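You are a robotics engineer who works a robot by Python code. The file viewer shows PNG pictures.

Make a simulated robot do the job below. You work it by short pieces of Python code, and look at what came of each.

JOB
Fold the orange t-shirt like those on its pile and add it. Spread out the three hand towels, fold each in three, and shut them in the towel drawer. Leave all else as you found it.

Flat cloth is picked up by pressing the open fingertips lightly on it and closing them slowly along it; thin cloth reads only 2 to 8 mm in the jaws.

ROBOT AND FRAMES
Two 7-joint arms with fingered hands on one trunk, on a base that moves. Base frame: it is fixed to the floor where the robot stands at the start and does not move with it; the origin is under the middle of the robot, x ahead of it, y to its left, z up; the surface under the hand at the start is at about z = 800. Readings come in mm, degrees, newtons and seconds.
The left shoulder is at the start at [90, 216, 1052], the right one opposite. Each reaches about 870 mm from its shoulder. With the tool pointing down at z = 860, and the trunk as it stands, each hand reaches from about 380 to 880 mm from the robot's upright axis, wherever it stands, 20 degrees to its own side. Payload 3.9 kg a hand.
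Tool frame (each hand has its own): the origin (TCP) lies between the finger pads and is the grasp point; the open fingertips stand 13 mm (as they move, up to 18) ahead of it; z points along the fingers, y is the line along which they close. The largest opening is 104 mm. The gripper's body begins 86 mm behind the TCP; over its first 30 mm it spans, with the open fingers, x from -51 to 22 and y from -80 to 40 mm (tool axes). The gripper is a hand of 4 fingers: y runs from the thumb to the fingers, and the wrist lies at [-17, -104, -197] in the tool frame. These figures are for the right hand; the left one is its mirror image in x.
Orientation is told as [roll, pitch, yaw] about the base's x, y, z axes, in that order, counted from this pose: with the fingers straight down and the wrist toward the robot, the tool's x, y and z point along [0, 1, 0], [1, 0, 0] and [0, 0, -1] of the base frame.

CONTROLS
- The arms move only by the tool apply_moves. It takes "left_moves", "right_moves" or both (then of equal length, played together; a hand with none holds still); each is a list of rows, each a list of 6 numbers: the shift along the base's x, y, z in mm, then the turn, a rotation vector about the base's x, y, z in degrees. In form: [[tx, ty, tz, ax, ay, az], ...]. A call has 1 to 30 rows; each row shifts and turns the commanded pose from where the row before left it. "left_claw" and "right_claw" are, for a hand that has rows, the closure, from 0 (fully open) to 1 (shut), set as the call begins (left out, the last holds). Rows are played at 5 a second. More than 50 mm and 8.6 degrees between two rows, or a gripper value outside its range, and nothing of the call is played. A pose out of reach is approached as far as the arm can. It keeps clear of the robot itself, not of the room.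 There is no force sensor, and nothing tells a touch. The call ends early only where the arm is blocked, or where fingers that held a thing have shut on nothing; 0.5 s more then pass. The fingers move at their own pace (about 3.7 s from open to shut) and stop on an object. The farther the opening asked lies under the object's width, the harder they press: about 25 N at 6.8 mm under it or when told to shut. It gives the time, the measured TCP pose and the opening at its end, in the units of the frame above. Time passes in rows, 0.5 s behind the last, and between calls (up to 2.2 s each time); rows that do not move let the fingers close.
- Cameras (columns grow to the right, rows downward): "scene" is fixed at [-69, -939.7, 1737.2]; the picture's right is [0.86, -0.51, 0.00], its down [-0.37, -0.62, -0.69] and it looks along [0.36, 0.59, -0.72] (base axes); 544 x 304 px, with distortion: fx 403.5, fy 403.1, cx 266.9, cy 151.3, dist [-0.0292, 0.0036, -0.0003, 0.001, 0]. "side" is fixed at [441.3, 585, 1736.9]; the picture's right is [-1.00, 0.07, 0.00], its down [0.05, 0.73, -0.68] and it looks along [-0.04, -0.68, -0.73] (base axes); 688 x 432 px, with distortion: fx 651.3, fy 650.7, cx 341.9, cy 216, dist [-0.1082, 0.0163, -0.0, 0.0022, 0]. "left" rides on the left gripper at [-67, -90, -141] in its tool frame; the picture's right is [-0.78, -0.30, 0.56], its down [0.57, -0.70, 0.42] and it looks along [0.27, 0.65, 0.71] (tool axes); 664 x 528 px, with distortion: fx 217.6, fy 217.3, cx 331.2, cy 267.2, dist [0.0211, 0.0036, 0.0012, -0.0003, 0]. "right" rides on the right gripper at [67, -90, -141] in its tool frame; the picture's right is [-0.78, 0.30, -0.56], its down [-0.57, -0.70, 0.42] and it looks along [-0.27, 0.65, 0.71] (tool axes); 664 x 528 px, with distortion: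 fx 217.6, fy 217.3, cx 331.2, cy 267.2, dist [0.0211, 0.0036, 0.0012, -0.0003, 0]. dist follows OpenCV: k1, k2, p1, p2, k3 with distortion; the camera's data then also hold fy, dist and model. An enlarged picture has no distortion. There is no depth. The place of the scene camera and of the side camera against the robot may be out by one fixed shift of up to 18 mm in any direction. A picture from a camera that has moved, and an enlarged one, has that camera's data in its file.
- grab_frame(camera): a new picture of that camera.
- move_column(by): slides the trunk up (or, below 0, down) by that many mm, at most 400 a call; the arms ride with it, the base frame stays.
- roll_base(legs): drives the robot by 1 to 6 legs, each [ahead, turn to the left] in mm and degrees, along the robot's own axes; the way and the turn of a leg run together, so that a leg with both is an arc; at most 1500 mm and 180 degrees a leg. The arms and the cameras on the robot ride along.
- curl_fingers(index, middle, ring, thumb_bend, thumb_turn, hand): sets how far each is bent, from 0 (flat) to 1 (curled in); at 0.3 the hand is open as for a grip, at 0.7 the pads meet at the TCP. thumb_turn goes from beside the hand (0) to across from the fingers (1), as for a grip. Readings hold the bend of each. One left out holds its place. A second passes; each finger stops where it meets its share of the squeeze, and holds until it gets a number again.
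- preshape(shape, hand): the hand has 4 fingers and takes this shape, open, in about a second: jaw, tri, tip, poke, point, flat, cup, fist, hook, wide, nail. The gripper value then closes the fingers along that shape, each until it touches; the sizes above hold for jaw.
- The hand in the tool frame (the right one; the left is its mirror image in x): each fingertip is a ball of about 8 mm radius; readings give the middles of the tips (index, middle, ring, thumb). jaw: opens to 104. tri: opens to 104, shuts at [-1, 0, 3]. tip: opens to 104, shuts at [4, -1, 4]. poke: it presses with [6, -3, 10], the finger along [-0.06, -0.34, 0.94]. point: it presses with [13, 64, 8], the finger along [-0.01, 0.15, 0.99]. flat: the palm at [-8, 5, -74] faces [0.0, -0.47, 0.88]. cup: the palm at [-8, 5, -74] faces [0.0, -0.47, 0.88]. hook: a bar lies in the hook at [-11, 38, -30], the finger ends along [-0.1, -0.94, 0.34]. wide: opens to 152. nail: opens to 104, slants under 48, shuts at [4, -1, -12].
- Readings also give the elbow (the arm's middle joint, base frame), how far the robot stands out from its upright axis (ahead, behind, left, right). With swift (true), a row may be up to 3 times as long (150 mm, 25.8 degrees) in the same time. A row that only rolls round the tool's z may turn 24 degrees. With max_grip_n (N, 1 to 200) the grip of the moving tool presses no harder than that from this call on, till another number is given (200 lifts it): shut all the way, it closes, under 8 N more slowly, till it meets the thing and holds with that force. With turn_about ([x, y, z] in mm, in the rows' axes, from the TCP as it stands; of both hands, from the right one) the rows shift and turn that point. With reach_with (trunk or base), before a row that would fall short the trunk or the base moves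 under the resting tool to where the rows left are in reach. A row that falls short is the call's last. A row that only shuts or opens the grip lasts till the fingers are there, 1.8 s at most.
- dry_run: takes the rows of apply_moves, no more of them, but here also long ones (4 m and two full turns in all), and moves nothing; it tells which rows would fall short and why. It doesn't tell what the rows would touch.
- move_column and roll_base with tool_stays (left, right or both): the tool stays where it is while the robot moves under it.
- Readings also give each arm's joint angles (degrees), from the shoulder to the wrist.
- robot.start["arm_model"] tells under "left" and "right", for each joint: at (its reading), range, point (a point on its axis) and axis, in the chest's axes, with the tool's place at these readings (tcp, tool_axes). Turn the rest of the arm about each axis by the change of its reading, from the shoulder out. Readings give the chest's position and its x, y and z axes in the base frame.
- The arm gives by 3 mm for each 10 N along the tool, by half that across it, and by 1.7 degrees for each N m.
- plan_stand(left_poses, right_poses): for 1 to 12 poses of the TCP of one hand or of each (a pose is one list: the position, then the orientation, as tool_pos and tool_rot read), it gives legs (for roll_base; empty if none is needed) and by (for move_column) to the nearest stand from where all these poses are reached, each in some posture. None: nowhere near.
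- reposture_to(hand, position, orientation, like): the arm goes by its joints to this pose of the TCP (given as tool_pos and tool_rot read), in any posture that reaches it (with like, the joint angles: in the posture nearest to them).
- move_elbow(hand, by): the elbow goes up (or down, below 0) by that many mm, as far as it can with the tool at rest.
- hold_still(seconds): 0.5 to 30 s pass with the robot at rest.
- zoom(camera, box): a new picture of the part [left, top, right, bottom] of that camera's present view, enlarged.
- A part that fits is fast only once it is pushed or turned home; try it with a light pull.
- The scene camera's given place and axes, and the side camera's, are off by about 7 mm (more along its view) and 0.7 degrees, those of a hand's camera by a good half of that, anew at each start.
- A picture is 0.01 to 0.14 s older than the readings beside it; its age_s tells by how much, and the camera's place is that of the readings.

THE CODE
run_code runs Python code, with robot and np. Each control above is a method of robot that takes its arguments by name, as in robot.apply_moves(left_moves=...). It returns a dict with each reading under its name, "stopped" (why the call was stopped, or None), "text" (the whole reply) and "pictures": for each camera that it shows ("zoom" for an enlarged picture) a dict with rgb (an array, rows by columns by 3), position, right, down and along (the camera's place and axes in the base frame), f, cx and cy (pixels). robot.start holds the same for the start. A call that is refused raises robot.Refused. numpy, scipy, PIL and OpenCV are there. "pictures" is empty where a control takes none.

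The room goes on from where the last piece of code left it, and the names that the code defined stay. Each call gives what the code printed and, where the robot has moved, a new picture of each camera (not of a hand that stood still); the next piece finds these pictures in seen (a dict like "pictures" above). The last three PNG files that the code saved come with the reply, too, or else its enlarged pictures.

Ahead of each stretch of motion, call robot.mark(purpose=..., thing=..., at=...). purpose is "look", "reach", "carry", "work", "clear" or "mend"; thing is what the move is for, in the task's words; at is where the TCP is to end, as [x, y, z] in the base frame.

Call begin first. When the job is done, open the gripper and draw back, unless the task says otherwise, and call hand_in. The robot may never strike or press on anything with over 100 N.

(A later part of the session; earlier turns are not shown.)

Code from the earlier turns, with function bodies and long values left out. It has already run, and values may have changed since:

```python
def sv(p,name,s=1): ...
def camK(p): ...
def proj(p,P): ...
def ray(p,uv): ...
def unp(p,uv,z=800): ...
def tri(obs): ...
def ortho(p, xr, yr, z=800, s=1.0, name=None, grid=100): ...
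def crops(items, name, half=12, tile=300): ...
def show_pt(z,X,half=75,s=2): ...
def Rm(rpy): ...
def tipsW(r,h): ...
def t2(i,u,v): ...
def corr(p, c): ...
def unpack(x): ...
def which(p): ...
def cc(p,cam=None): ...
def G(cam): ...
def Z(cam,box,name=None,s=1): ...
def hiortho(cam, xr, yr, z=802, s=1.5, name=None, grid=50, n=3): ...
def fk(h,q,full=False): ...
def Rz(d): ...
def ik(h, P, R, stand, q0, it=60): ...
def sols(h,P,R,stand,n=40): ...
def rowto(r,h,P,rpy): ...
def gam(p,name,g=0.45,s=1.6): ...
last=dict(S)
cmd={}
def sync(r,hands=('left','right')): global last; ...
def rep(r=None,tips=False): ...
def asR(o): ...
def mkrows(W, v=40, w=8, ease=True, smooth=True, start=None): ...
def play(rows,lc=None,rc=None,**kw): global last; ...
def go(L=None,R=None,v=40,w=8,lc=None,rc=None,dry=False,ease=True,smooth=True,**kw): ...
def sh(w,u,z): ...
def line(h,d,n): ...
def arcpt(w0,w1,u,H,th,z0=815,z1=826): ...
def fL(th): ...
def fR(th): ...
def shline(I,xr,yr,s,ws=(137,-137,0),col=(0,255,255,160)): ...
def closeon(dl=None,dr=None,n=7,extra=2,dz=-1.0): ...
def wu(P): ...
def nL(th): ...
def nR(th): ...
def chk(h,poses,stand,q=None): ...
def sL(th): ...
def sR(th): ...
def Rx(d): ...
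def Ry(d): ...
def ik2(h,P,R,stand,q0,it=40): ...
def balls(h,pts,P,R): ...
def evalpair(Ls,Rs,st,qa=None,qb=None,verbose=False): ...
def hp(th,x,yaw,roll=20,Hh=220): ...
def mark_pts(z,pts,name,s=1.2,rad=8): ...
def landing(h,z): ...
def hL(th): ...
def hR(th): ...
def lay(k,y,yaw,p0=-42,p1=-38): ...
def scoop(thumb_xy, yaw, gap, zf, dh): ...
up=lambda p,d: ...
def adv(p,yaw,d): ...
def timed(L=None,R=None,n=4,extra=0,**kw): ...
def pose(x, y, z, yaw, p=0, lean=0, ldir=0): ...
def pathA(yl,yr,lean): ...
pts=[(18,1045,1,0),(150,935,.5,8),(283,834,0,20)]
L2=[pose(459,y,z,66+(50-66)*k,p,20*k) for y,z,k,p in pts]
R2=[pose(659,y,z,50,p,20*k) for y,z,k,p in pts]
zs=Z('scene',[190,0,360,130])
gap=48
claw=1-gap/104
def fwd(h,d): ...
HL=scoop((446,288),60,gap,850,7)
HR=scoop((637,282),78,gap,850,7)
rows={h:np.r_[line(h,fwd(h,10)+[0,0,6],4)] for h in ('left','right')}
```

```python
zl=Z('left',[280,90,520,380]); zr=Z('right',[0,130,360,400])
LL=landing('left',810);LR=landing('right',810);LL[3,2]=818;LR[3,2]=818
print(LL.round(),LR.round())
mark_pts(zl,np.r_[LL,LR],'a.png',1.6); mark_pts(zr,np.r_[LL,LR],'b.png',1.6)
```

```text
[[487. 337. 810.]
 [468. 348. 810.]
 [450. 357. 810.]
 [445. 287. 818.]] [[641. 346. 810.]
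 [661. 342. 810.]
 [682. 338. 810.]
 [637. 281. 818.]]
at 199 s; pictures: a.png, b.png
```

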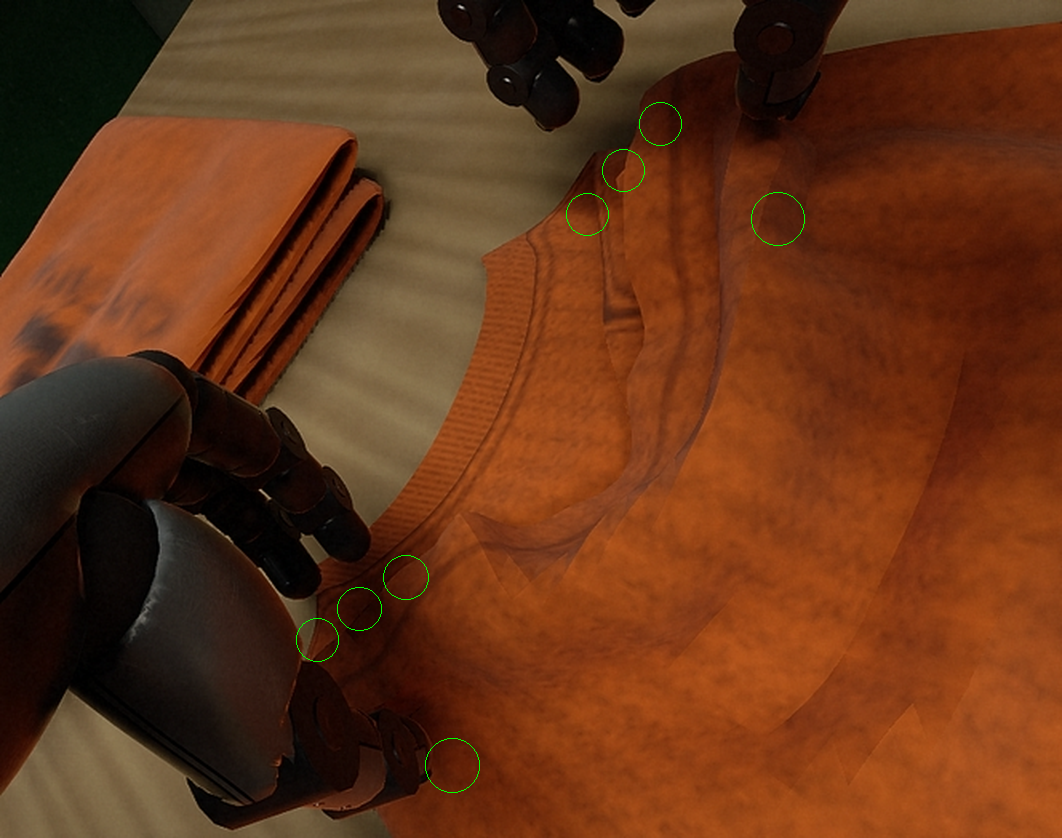

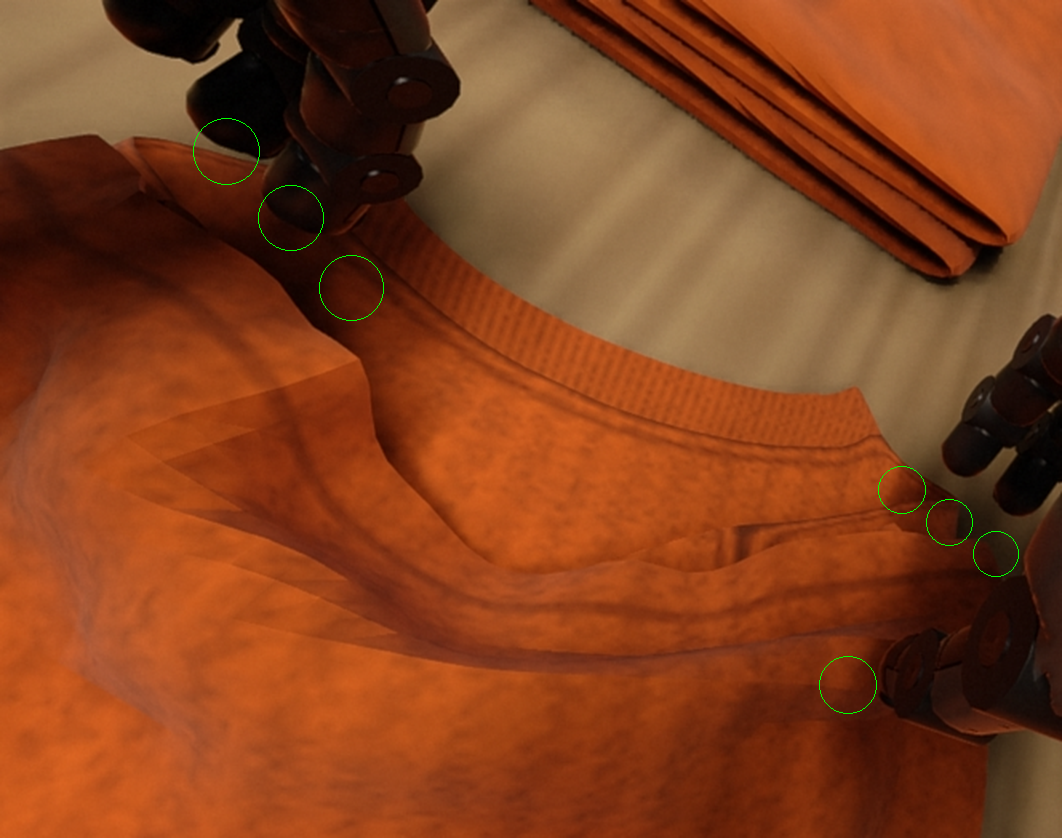

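```python
PL=scoop((447,293),60,gap,813,8); PR=scoop((632,286),78,gap,807.5,8)
go(L=[up(PL,20),PL],R=[up(PR,22),PR],v=12); rep(tips=True)
print(tipsW(last,'left').round(1),tipsW(last,'right').round(1))
Z('left',[280,90,520,380],'a.png',1.5); Z('right',[0,130,400,430],'b.png',1.5)
```

```text
t 200.3 stopped None base [-23.7, 9.7, 35.3] chest [-23.9, 9.3, 1178.7]
  left [463.2, 320.7, 821.6] [-0.2, 6.0, 59.9] gap 47.0 q [90, 27, -108, 95, 59, -69, 124] el [148, 426, 1197]
     bend [0.52, 0.51, 0.52, 0.52, 1.0] tips [[-10.4, 31.7, 4.6], [11.0, 31.6, 3.5], [31.5, 30.4, 1.1], [0.7, -33.0, 3.0]] cmd [463.1 320.8 820.6]
  right [638.6, 317.3, 816.2] [0.1, 5.8, 78.2] gap 48.0 q [59, 33, -56, 60, 73, -53, -12] el [434, -50, 1077]
     bend [0.51, 0.52, 0.52, 0.52, 1.0] tips [[9.9, 32.4, 4.1], [-10.8, 32.3, 3.8], [-32.1, 32.2, -0.3], [0.1, -33.3, 2.5]] cmd [638.7 317.4 815.1]
[[487.8 342.3 813.7]
 [469.3 353.1 814.8]
 [451.1 362.5 817.2]
 [446.  292.4 822.1]] [[635.4 350.5 808.9]
 [655.7 346.2 809.1]
 [676.6 342.1 813.2]
 [631.7 284.6 817.1]]
at 200 s; pictures: scene, right, left, side, a.png, b.png
```

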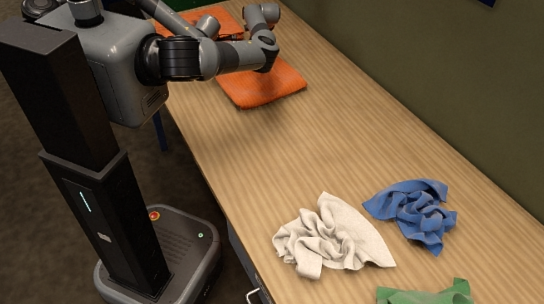

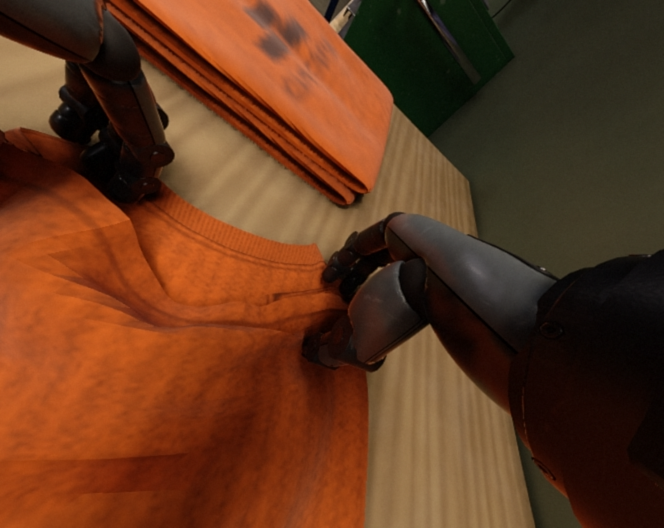

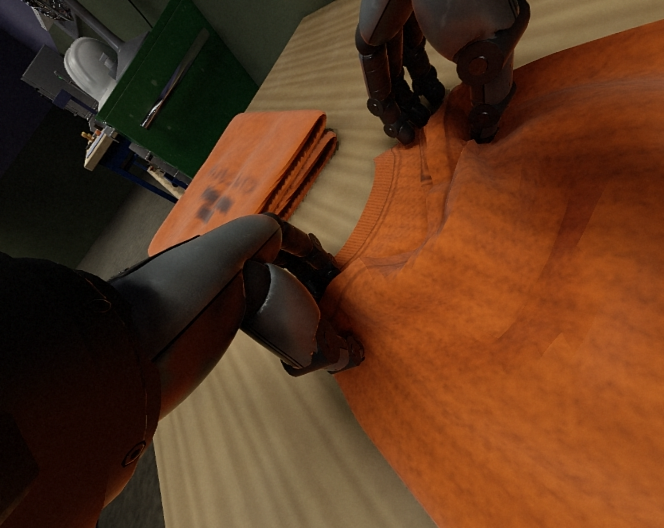

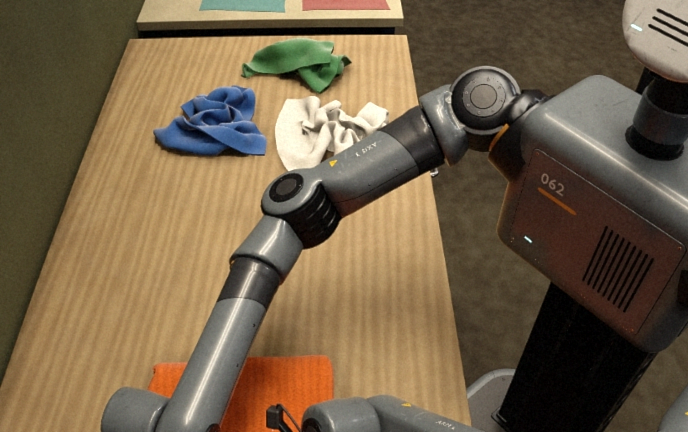

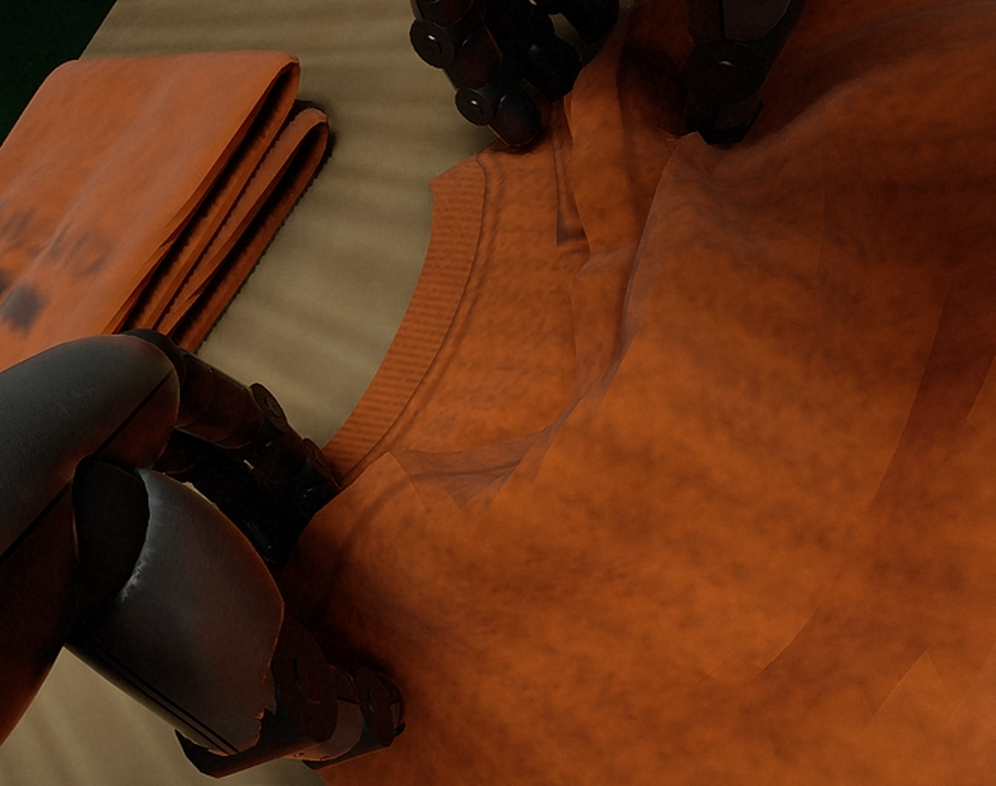

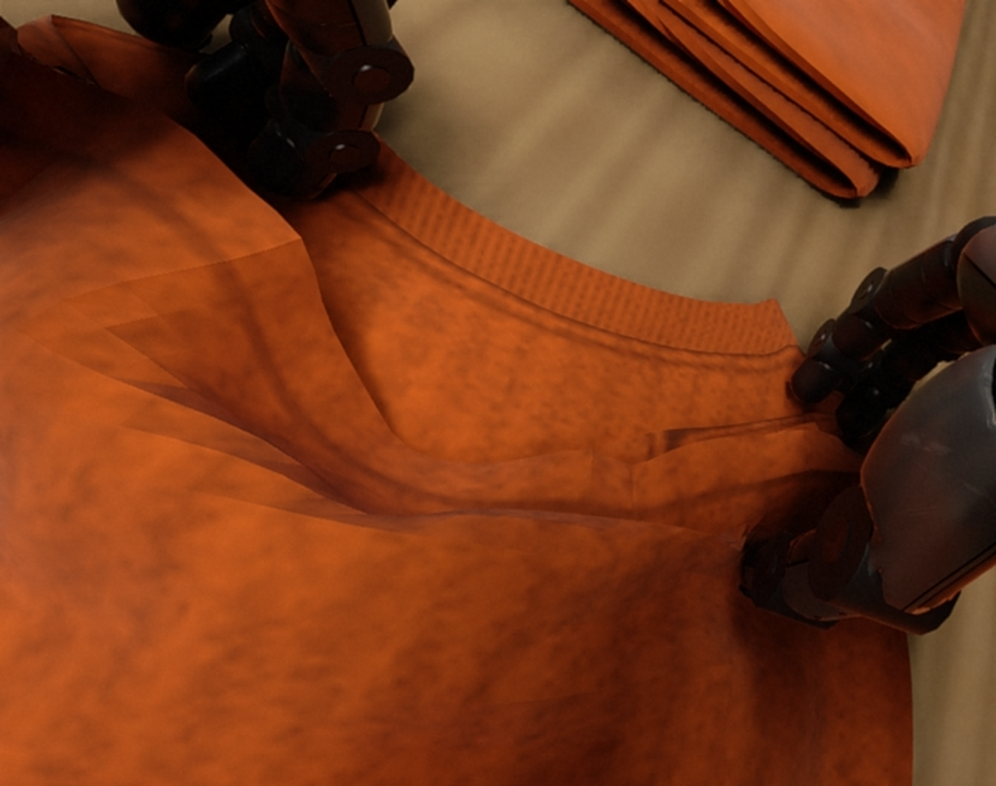

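```python
play({h:line(h,[0,0,-4],1) for h in ('left','right')}); rep(tips=True)
print(tipsW(last,'left').round(1),tipsW(last,'right').round(1))
Z('left',[360,80,520,210],'a.png',1.2); Z('right',[0,110,200,260],'b.png',1.2)
```

```text
t 201.1 stopped None base [-23.7, 9.7, 35.3] chest [-24.9, 9.0, 1178.7]
  left [463.7, 320.9, 821.4] [-0.4, 5.6, 60.0] gap 48.0 q [90, 27, -108, 94, 58, -69, 124] el [148, 426, 1196]
     bend [0.52, 0.52, 0.52, 0.51, 1.0] tips [[-9.3, 31.0, 4.1], [11.0, 31.6, 3.5], [31.5, 30.4, 1.1], [0.7, -33.0, 3.0]] cmd [463.1 320.8 816.6]
  right [638.2, 317.6, 814.6] [-0.1, 5.7, 78.2] gap 48.0 q [59, 33, -56, 60, 72, -53, -12] el [433, -49, 1076]
     bend [0.51, 0.52, 0.52, 0.52, 1.0] tips [[9.9, 32.4, 4.1], [-11.7, 30.9, 3.7], [-32.1, 32.2, -0.3], [0.1, -33.3, 2.5]] cmd [638.7 317.4 811.1]
[[487.  342.6 814.4]
 [469.7 353.3 814.8]
 [451.5 362.7 817.1]
 [446.5 292.5 821.6]] [[635.  350.8 807.3]
 [655.9 344.9 807.9]
 [676.2 342.4 811.8]
 [631.3 284.9 815.4]]
at 201 s; pictures: scene, side, a.png, b.png
```

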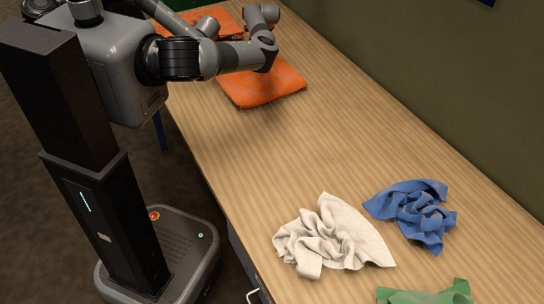

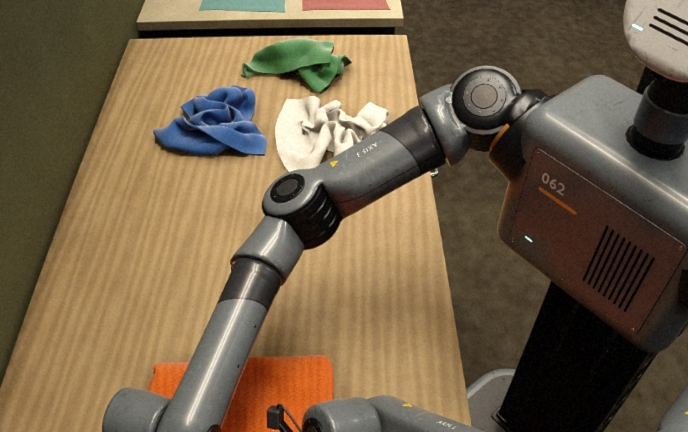

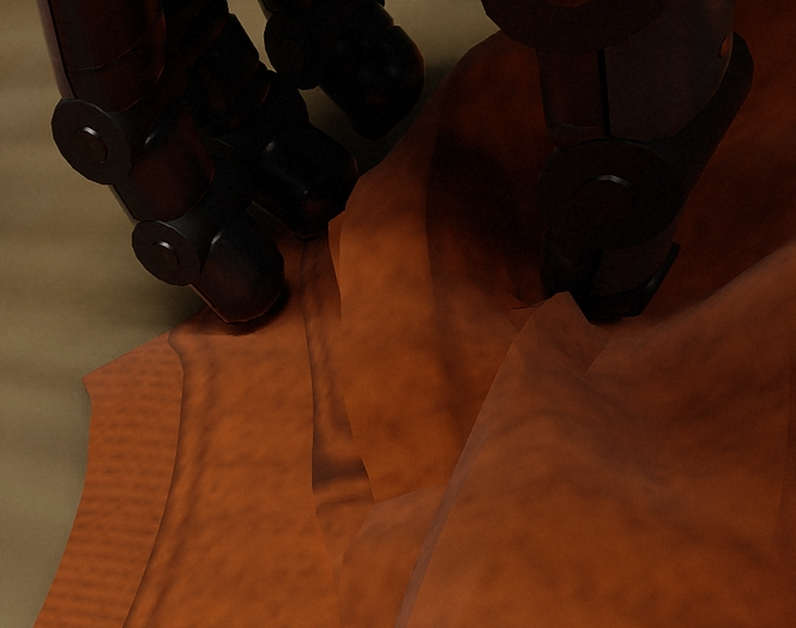

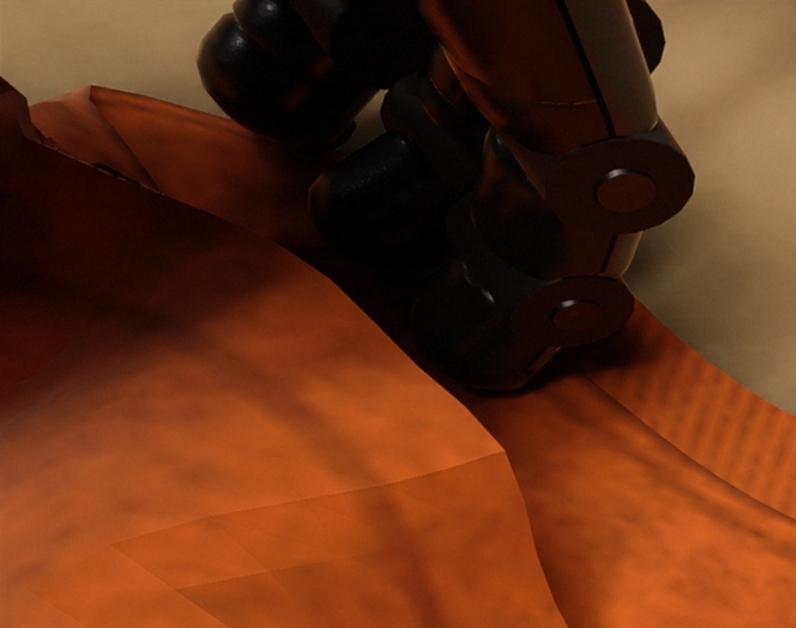

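```python
PL=scoop((447,293),60,gap,811,3.5); PR=scoop((632,286),78,gap,804.5,3.5)
timed(PL,PR,2); rep(tips=True)
print(tipsW(last,'left').round(1),tipsW(last,'right').round(1))
Z('left',[360,80,520,210],'a.png',1.2); Z('right',[0,110,200,260],'b.png',1.2)
```

```text
t 202.1 stopped None base [-23.7, 9.7, 35.3] chest [-25.1, 9.1, 1178.6]
  left [462.8, 319.4, 820.2] [-0.2, 2.4, 60.1] gap 47.8 q [90, 26, -109, 95, 56, -71, 127] el [152, 422, 1195]
     bend [0.51, 0.51, 0.52, 0.53, 1.0] tips [[-9.1, 31.5, 4.0], [11.0, 31.6, 3.5], [31.5, 30.4, 1.1], [0.7, -31.2, 2.6]] cmd [463.  320.8 816.3]
  right [638.1, 317.1, 815.4] [-0.3, 2.1, 78.2] gap 48.2 q [56, 35, -55, 64, 72, -50, -11] el [434, -65, 1069]
     bend [0.51, 0.51, 0.52, 0.51, 1.0] tips [[9.9, 32.4, 4.1], [-10.7, 31.1, 4.1], [-32.1, 32.2, -0.3], [-1.1, -32.5, 3.3]] cmd [638.7 317.4 809.8]
[[486.3 342.  814.9]
 [468.9 352.1 815.3]
 [450.6 361.4 817.7]
 [446.6 292.6 818.9]] [[635.  350.7 810.1]
 [654.9 345.2 810.2]
 [676.1 342.1 814.7]
 [632.5 285.  813.3]]
at 202 s; pictures: scene, right, left, side, a.png, b.png
```

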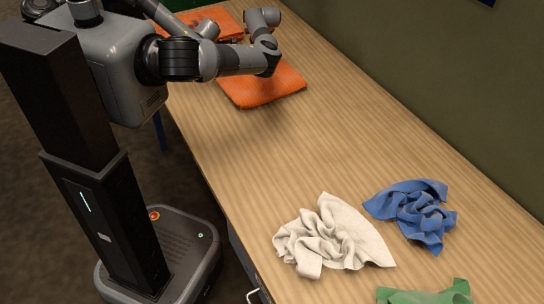

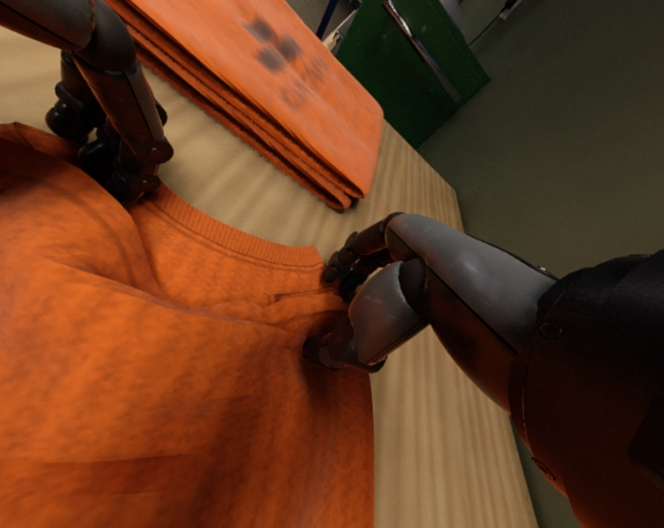

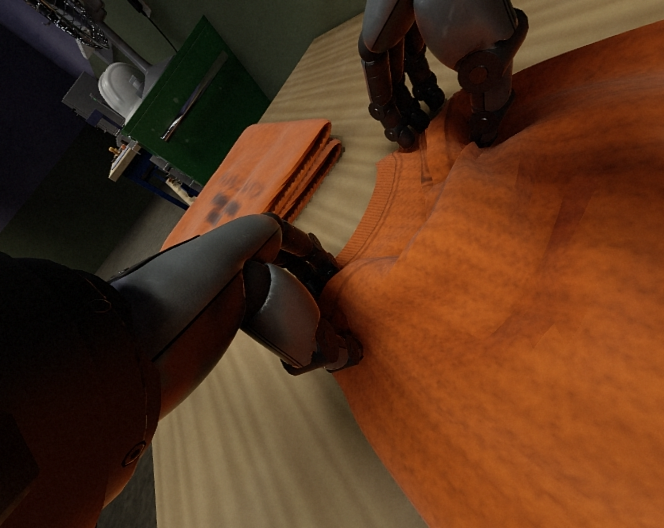

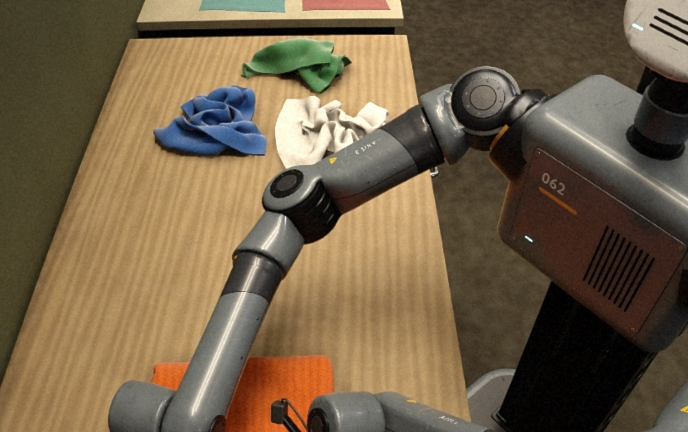

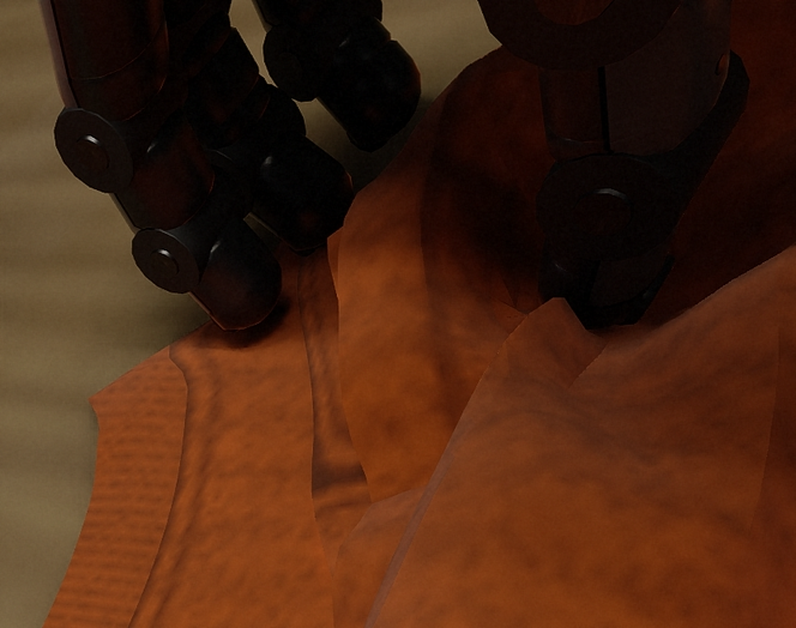

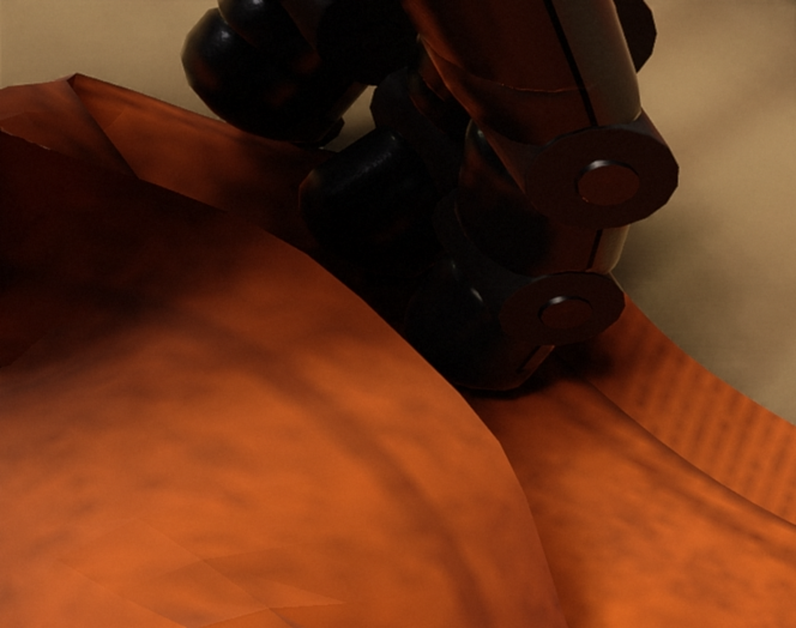

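```python
PR=scoop((632,286),78,gap,803.5,6)
timed(None,PR,1); print(tipsW(last,'right').round(1),last['right_fingertips'],last['right_tool_pos'],cmd['right'][0])
EL=scoop(adv((447,293),60,4),60,4,811,3); ER=scoop(adv((632,286),78,4),78,4,804,3.5)
print(EL[0],ER[0])
timed(EL,ER,8,2,lc=1,rc=1); rep(tips=True)
print(tipsW(last,'left').round(1),tipsW(last,'right').round(1))
Z('left',[360,60,560,220],'a.png',1.4); Z('right',[0,90,220,270],'b.png',1.4)
```

```text
[[635.2 350.9 807.8]
 [655.9 346.4 808.6]
 [676.3 342.5 812.5]
 [631.5 285.2 813.9]] [[9.9, 32.4, 4.1], [-11.3, 32.1, 3.5], [-32.1, 32.2, -0.3], [0.0, -33.0, 3.0]] [638.3, 317.6, 814.4] [638.68 317.43 810.09]
[454.11 305.32 816.08] [634.97 299.97 809.32]
t 205.3 stopped None base [-23.7, 9.6, 35.3] chest [-25.1, 8.9, 1176.7]
  left [453.8, 305.7, 820.7] [-0.3, 5.0, 60.0] gap 0.0 q [91, 27, -109, 97, 58, -70, 128] el [151, 423, 1199]
     bend [0.7, 0.71, 0.71, 0.64, 1.0] tips [[-7.6, 1.7, 4.1], [10.9, 3.5, 4.1], [29.8, 1.5, 0.8], [0.2, -15.7, 2.4]] cmd [454.1 305.3 816.1]
  right [633.5, 300.4, 815.1] [-0.1, 6.3, 78.1] gap 0.0 q [56, 36, -56, 66, 71, -54, -10] el [437, -71, 1071]
     bend [0.71, 0.71, 0.72, 0.65, 1.0] tips [[7.0, 1.1, 3.7], [-10.4, 3.1, 5.0], [-29.3, 1.2, 0.5], [-0.8, -13.9, 3.5]] cmd [635.  300.  809.3]
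[[461.1 303.  816.5]
 [445.9 313.8 816.3]
 [428.7 321.8 819.6]
 [445.7 292.1 819.7]] [[626.8 302.5 811.3]
 [644.2 300.7 809.8]
 [662.4 295.5 814.5]
 [631.4 286.3 813.1]]
at 206 s; pictures: scene, right, left, side, a.png, b.png
```

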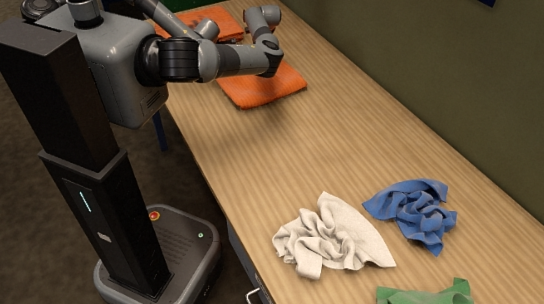

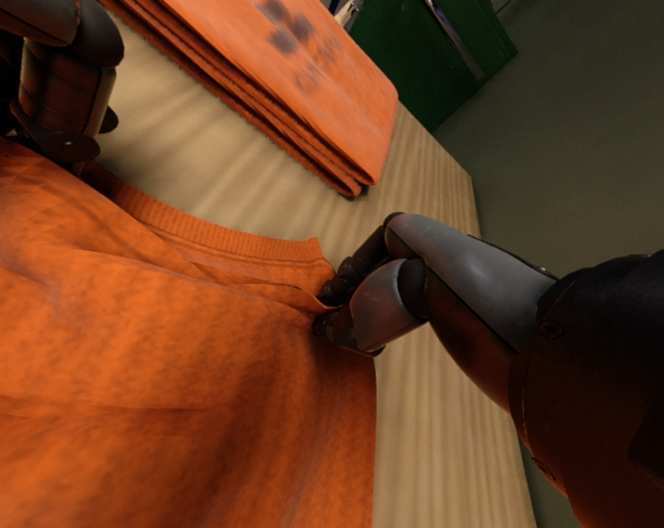

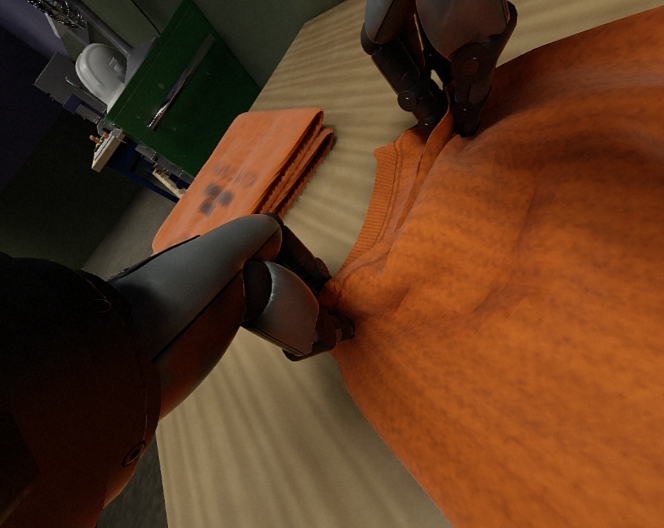

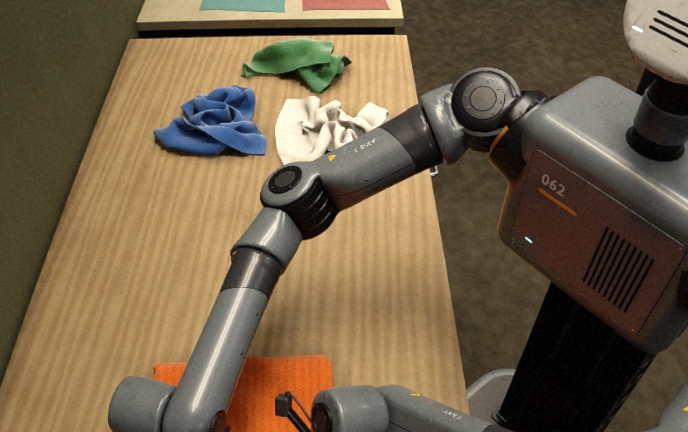

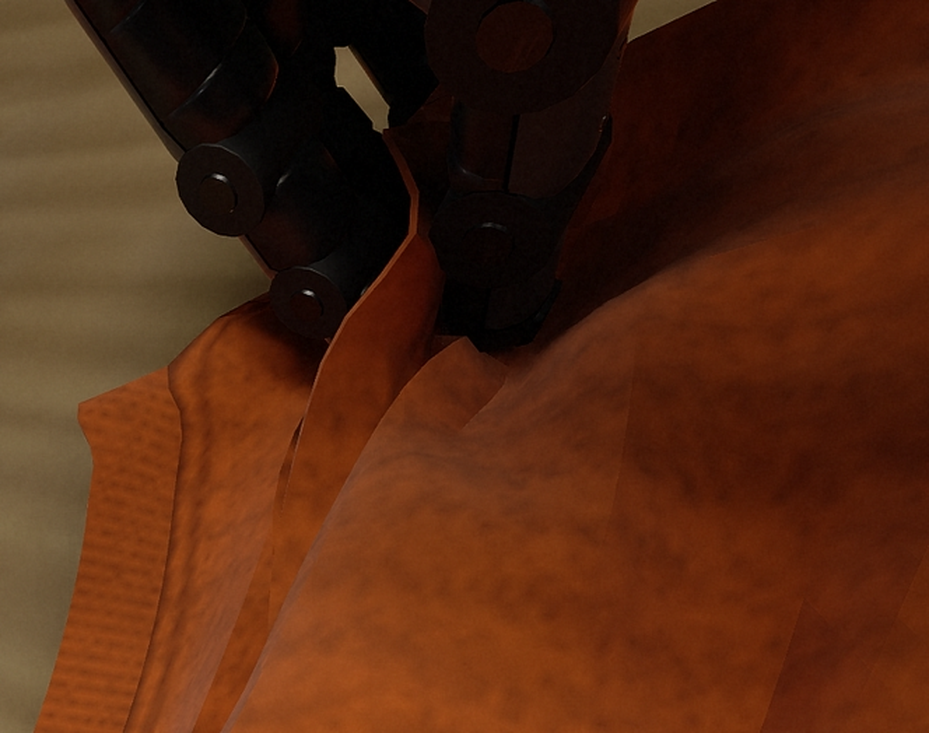

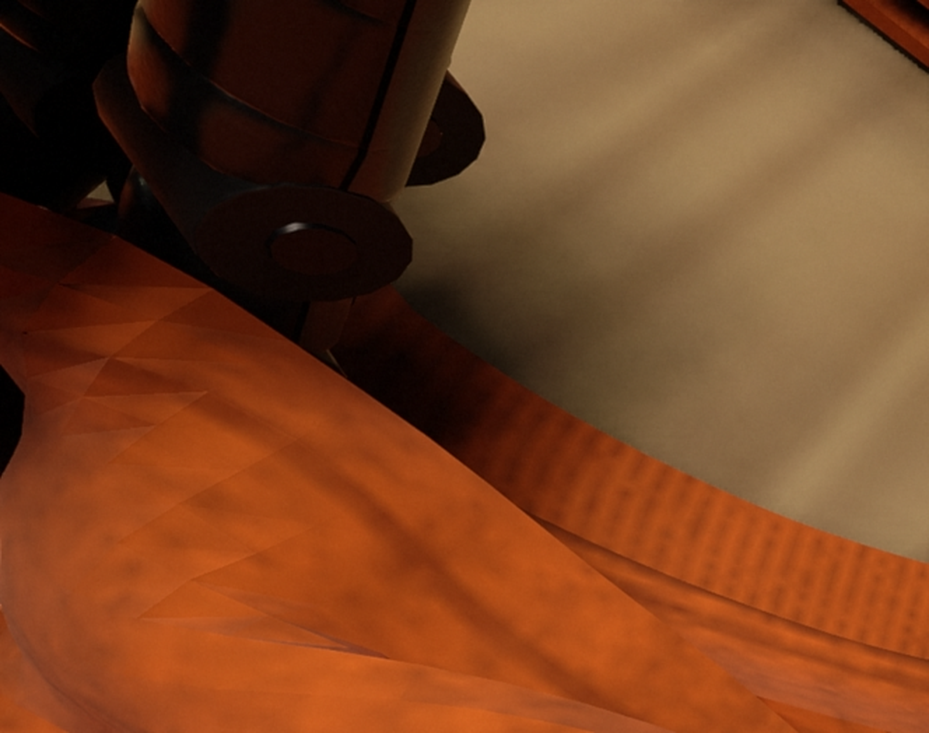

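```python
ortho(G('left'),(400,720),(220,420),806,3,'a.png',20)
ortho(G('right'),(400,720),(220,420),806,3,'b.png',20)
z=Z('right',[280,215,400,330]); im=np.clip((z['rgb']/255.)**0.55*255,0,255).astype(np.uint8); sv(im,'c.png',1.3)
```

```text
at 206 s; pictures: a.png, b.png, c.png
```

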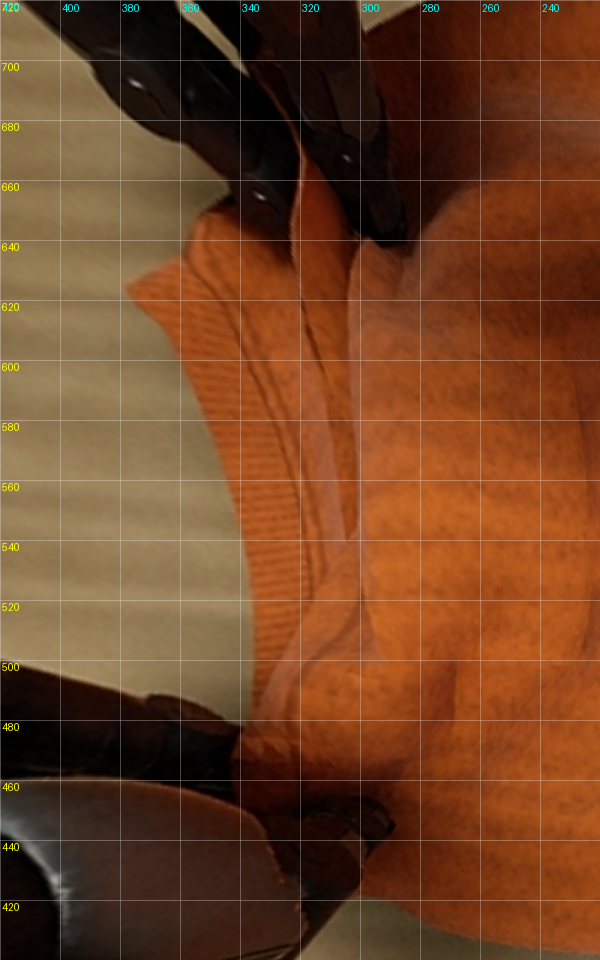

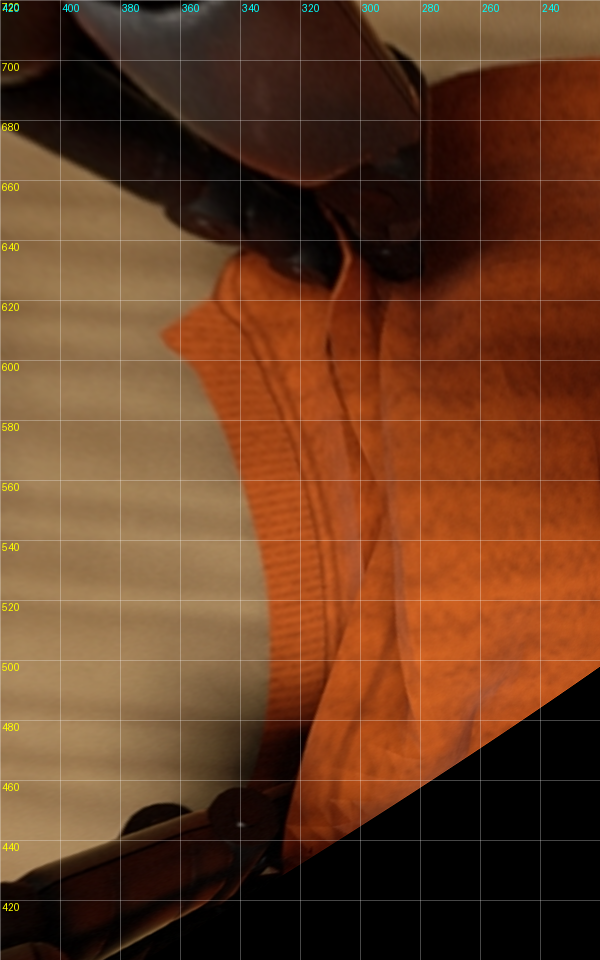

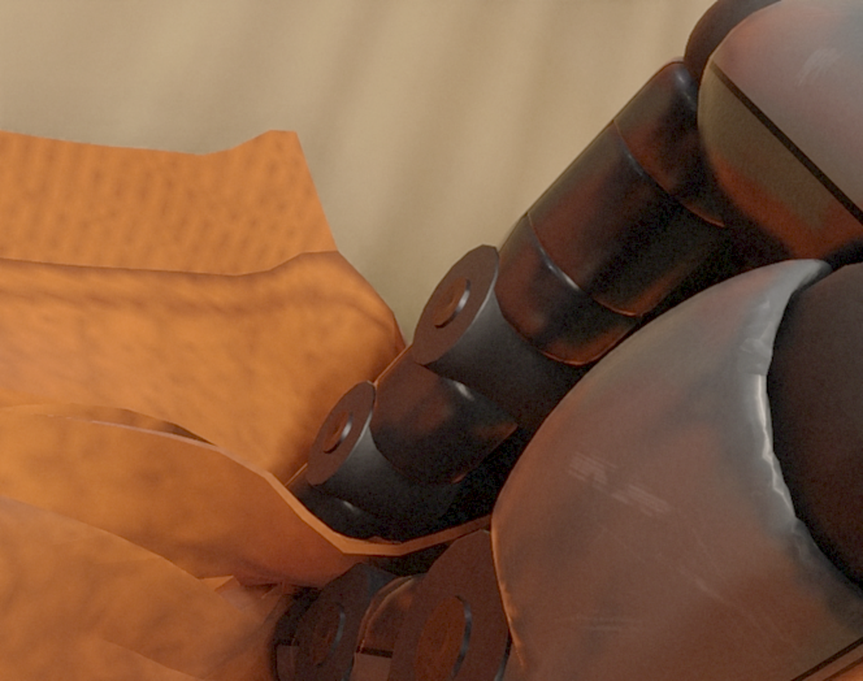

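```python
robot.mark(purpose='carry',thing='folded orange t-shirt',at=[454,300,862])
go(L=[(cmd['left'][0]+[0,-5,46],None)],R=[(cmd['right'][0]+[0,-5,52],None)],v=12); rep(tips=True)
def gam(z,name,s=1.3,g=0.6): sv(np.clip((z['rgb']/255.)**g*255,0,255).astype(np.uint8),name,s)
gam(Z('left',[330,60,560,240]),'a.png'); gam(Z('right',[0,90,220,270]),'b.png'); Z('scene',[190,0,330,110],'c.png',1.5)
```

```text
t 207.2 stopped None base [-23.7, 9.7, 35.3] chest [-22.9, 9.7, 1178.5]
  left [453.9, 300.1, 862.7] [-0.2, 5.1, 60.0] gap 0.0 q [94, 30, -105, 101, 61, -74, 126] el [145, 428, 1222]
     bend [0.7, 0.71, 0.72, 0.65, 1.0] tips [[-6.0, 3.1, 3.9], [10.8, 3.3, 4.3], [29.0, 0.1, 1.2], [0.0, -14.5, 3.2]] cmd [454.1 300.3 862.1]
  right [634.9, 294.5, 861.5] [0.1, 6.4, 78.1] gap 0.0 q [58, 41, -55, 72, 73, -58, -6] el [447, -87, 1092]
     bend [0.71, 0.7, 0.72, 0.66, 1.0] tips [[6.7, 3.4, 4.1], [-11.6, 3.3, 6.1], [-27.8, 0.0, 0.7], [-0.8, -13.9, 3.5]] cmd [635.  295.  861.3]
at 208 s; pictures: scene, right, left, side, a.png, b.png, c.png
```

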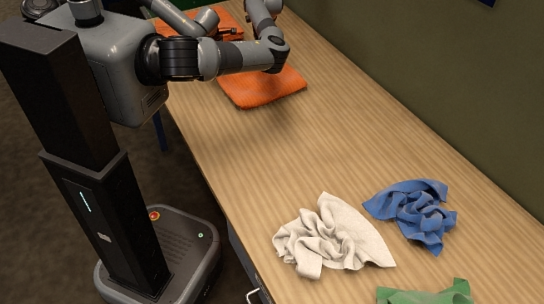

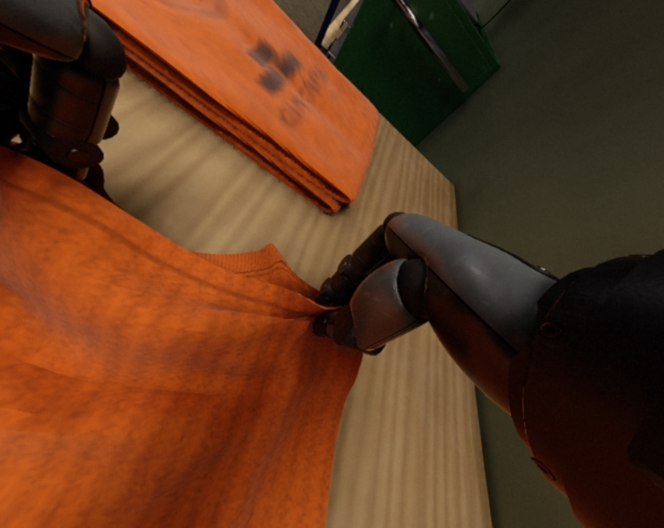

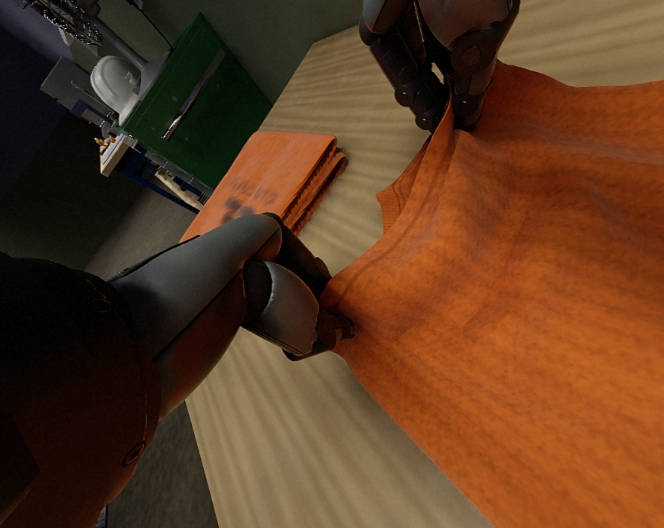

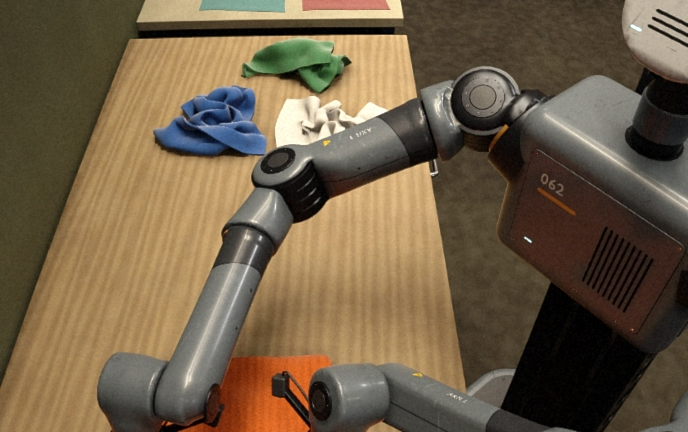

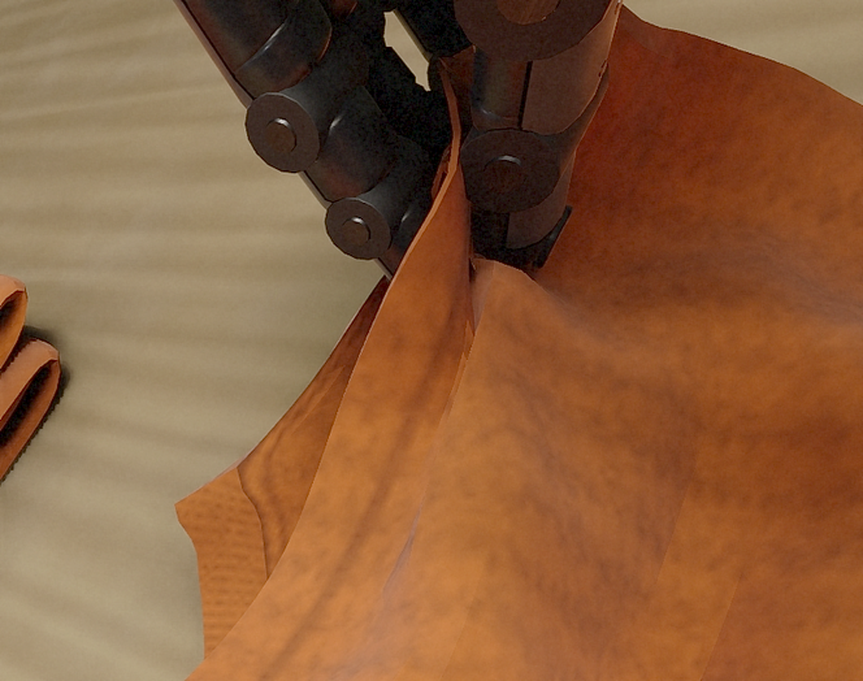

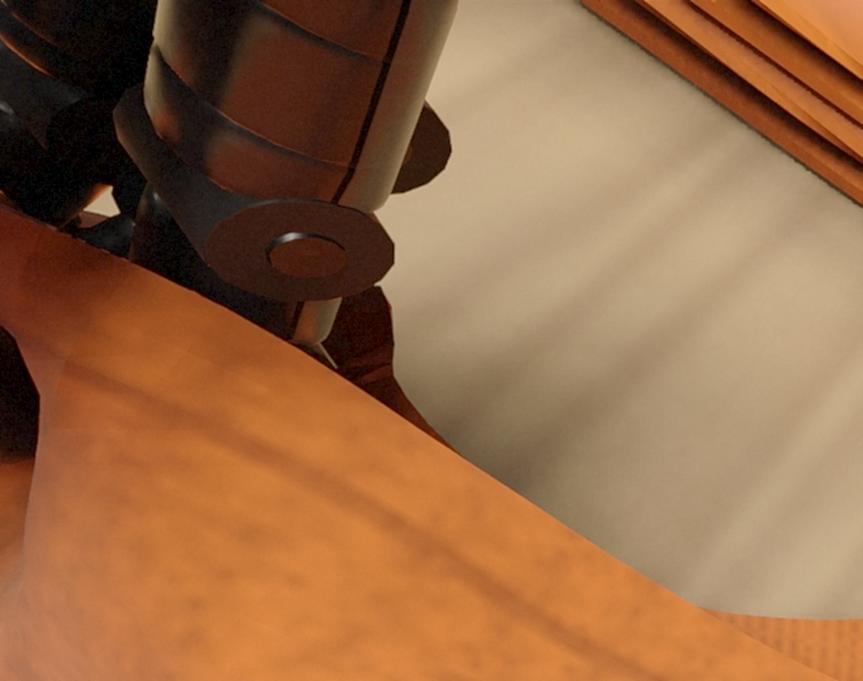

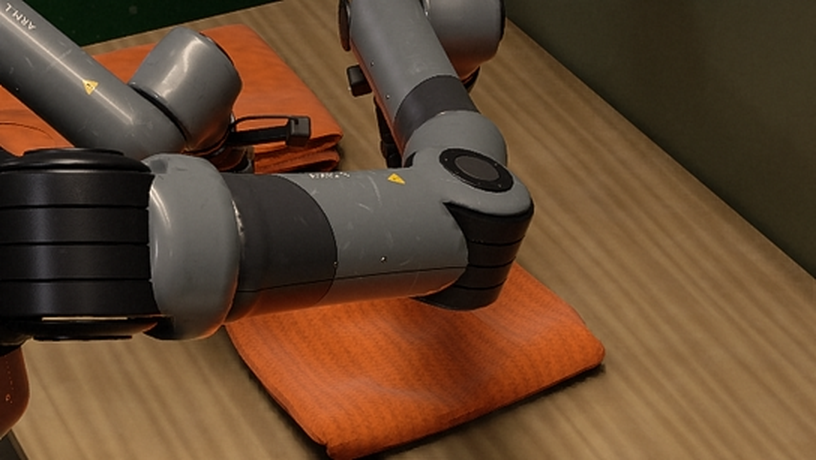

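```python
pl=G('left');pr=G('right')
print(tri([(pl,(377,194)),(pr,(271,243))]))
print(tri([(pl,(392,184)),(pr,(282,259))]))
gam(Z('right',[220,215,400,350]),'a.png'); gam(Z('left',[290,230,400,380]),'b.png')
```

```text
(array([574.7, 339.1, 843.4]), [0.9, 0.9])
(array([588.7, 329.6, 842.4]), [0.9, 0.9])
at 208 s; pictures: a.png, b.png
```

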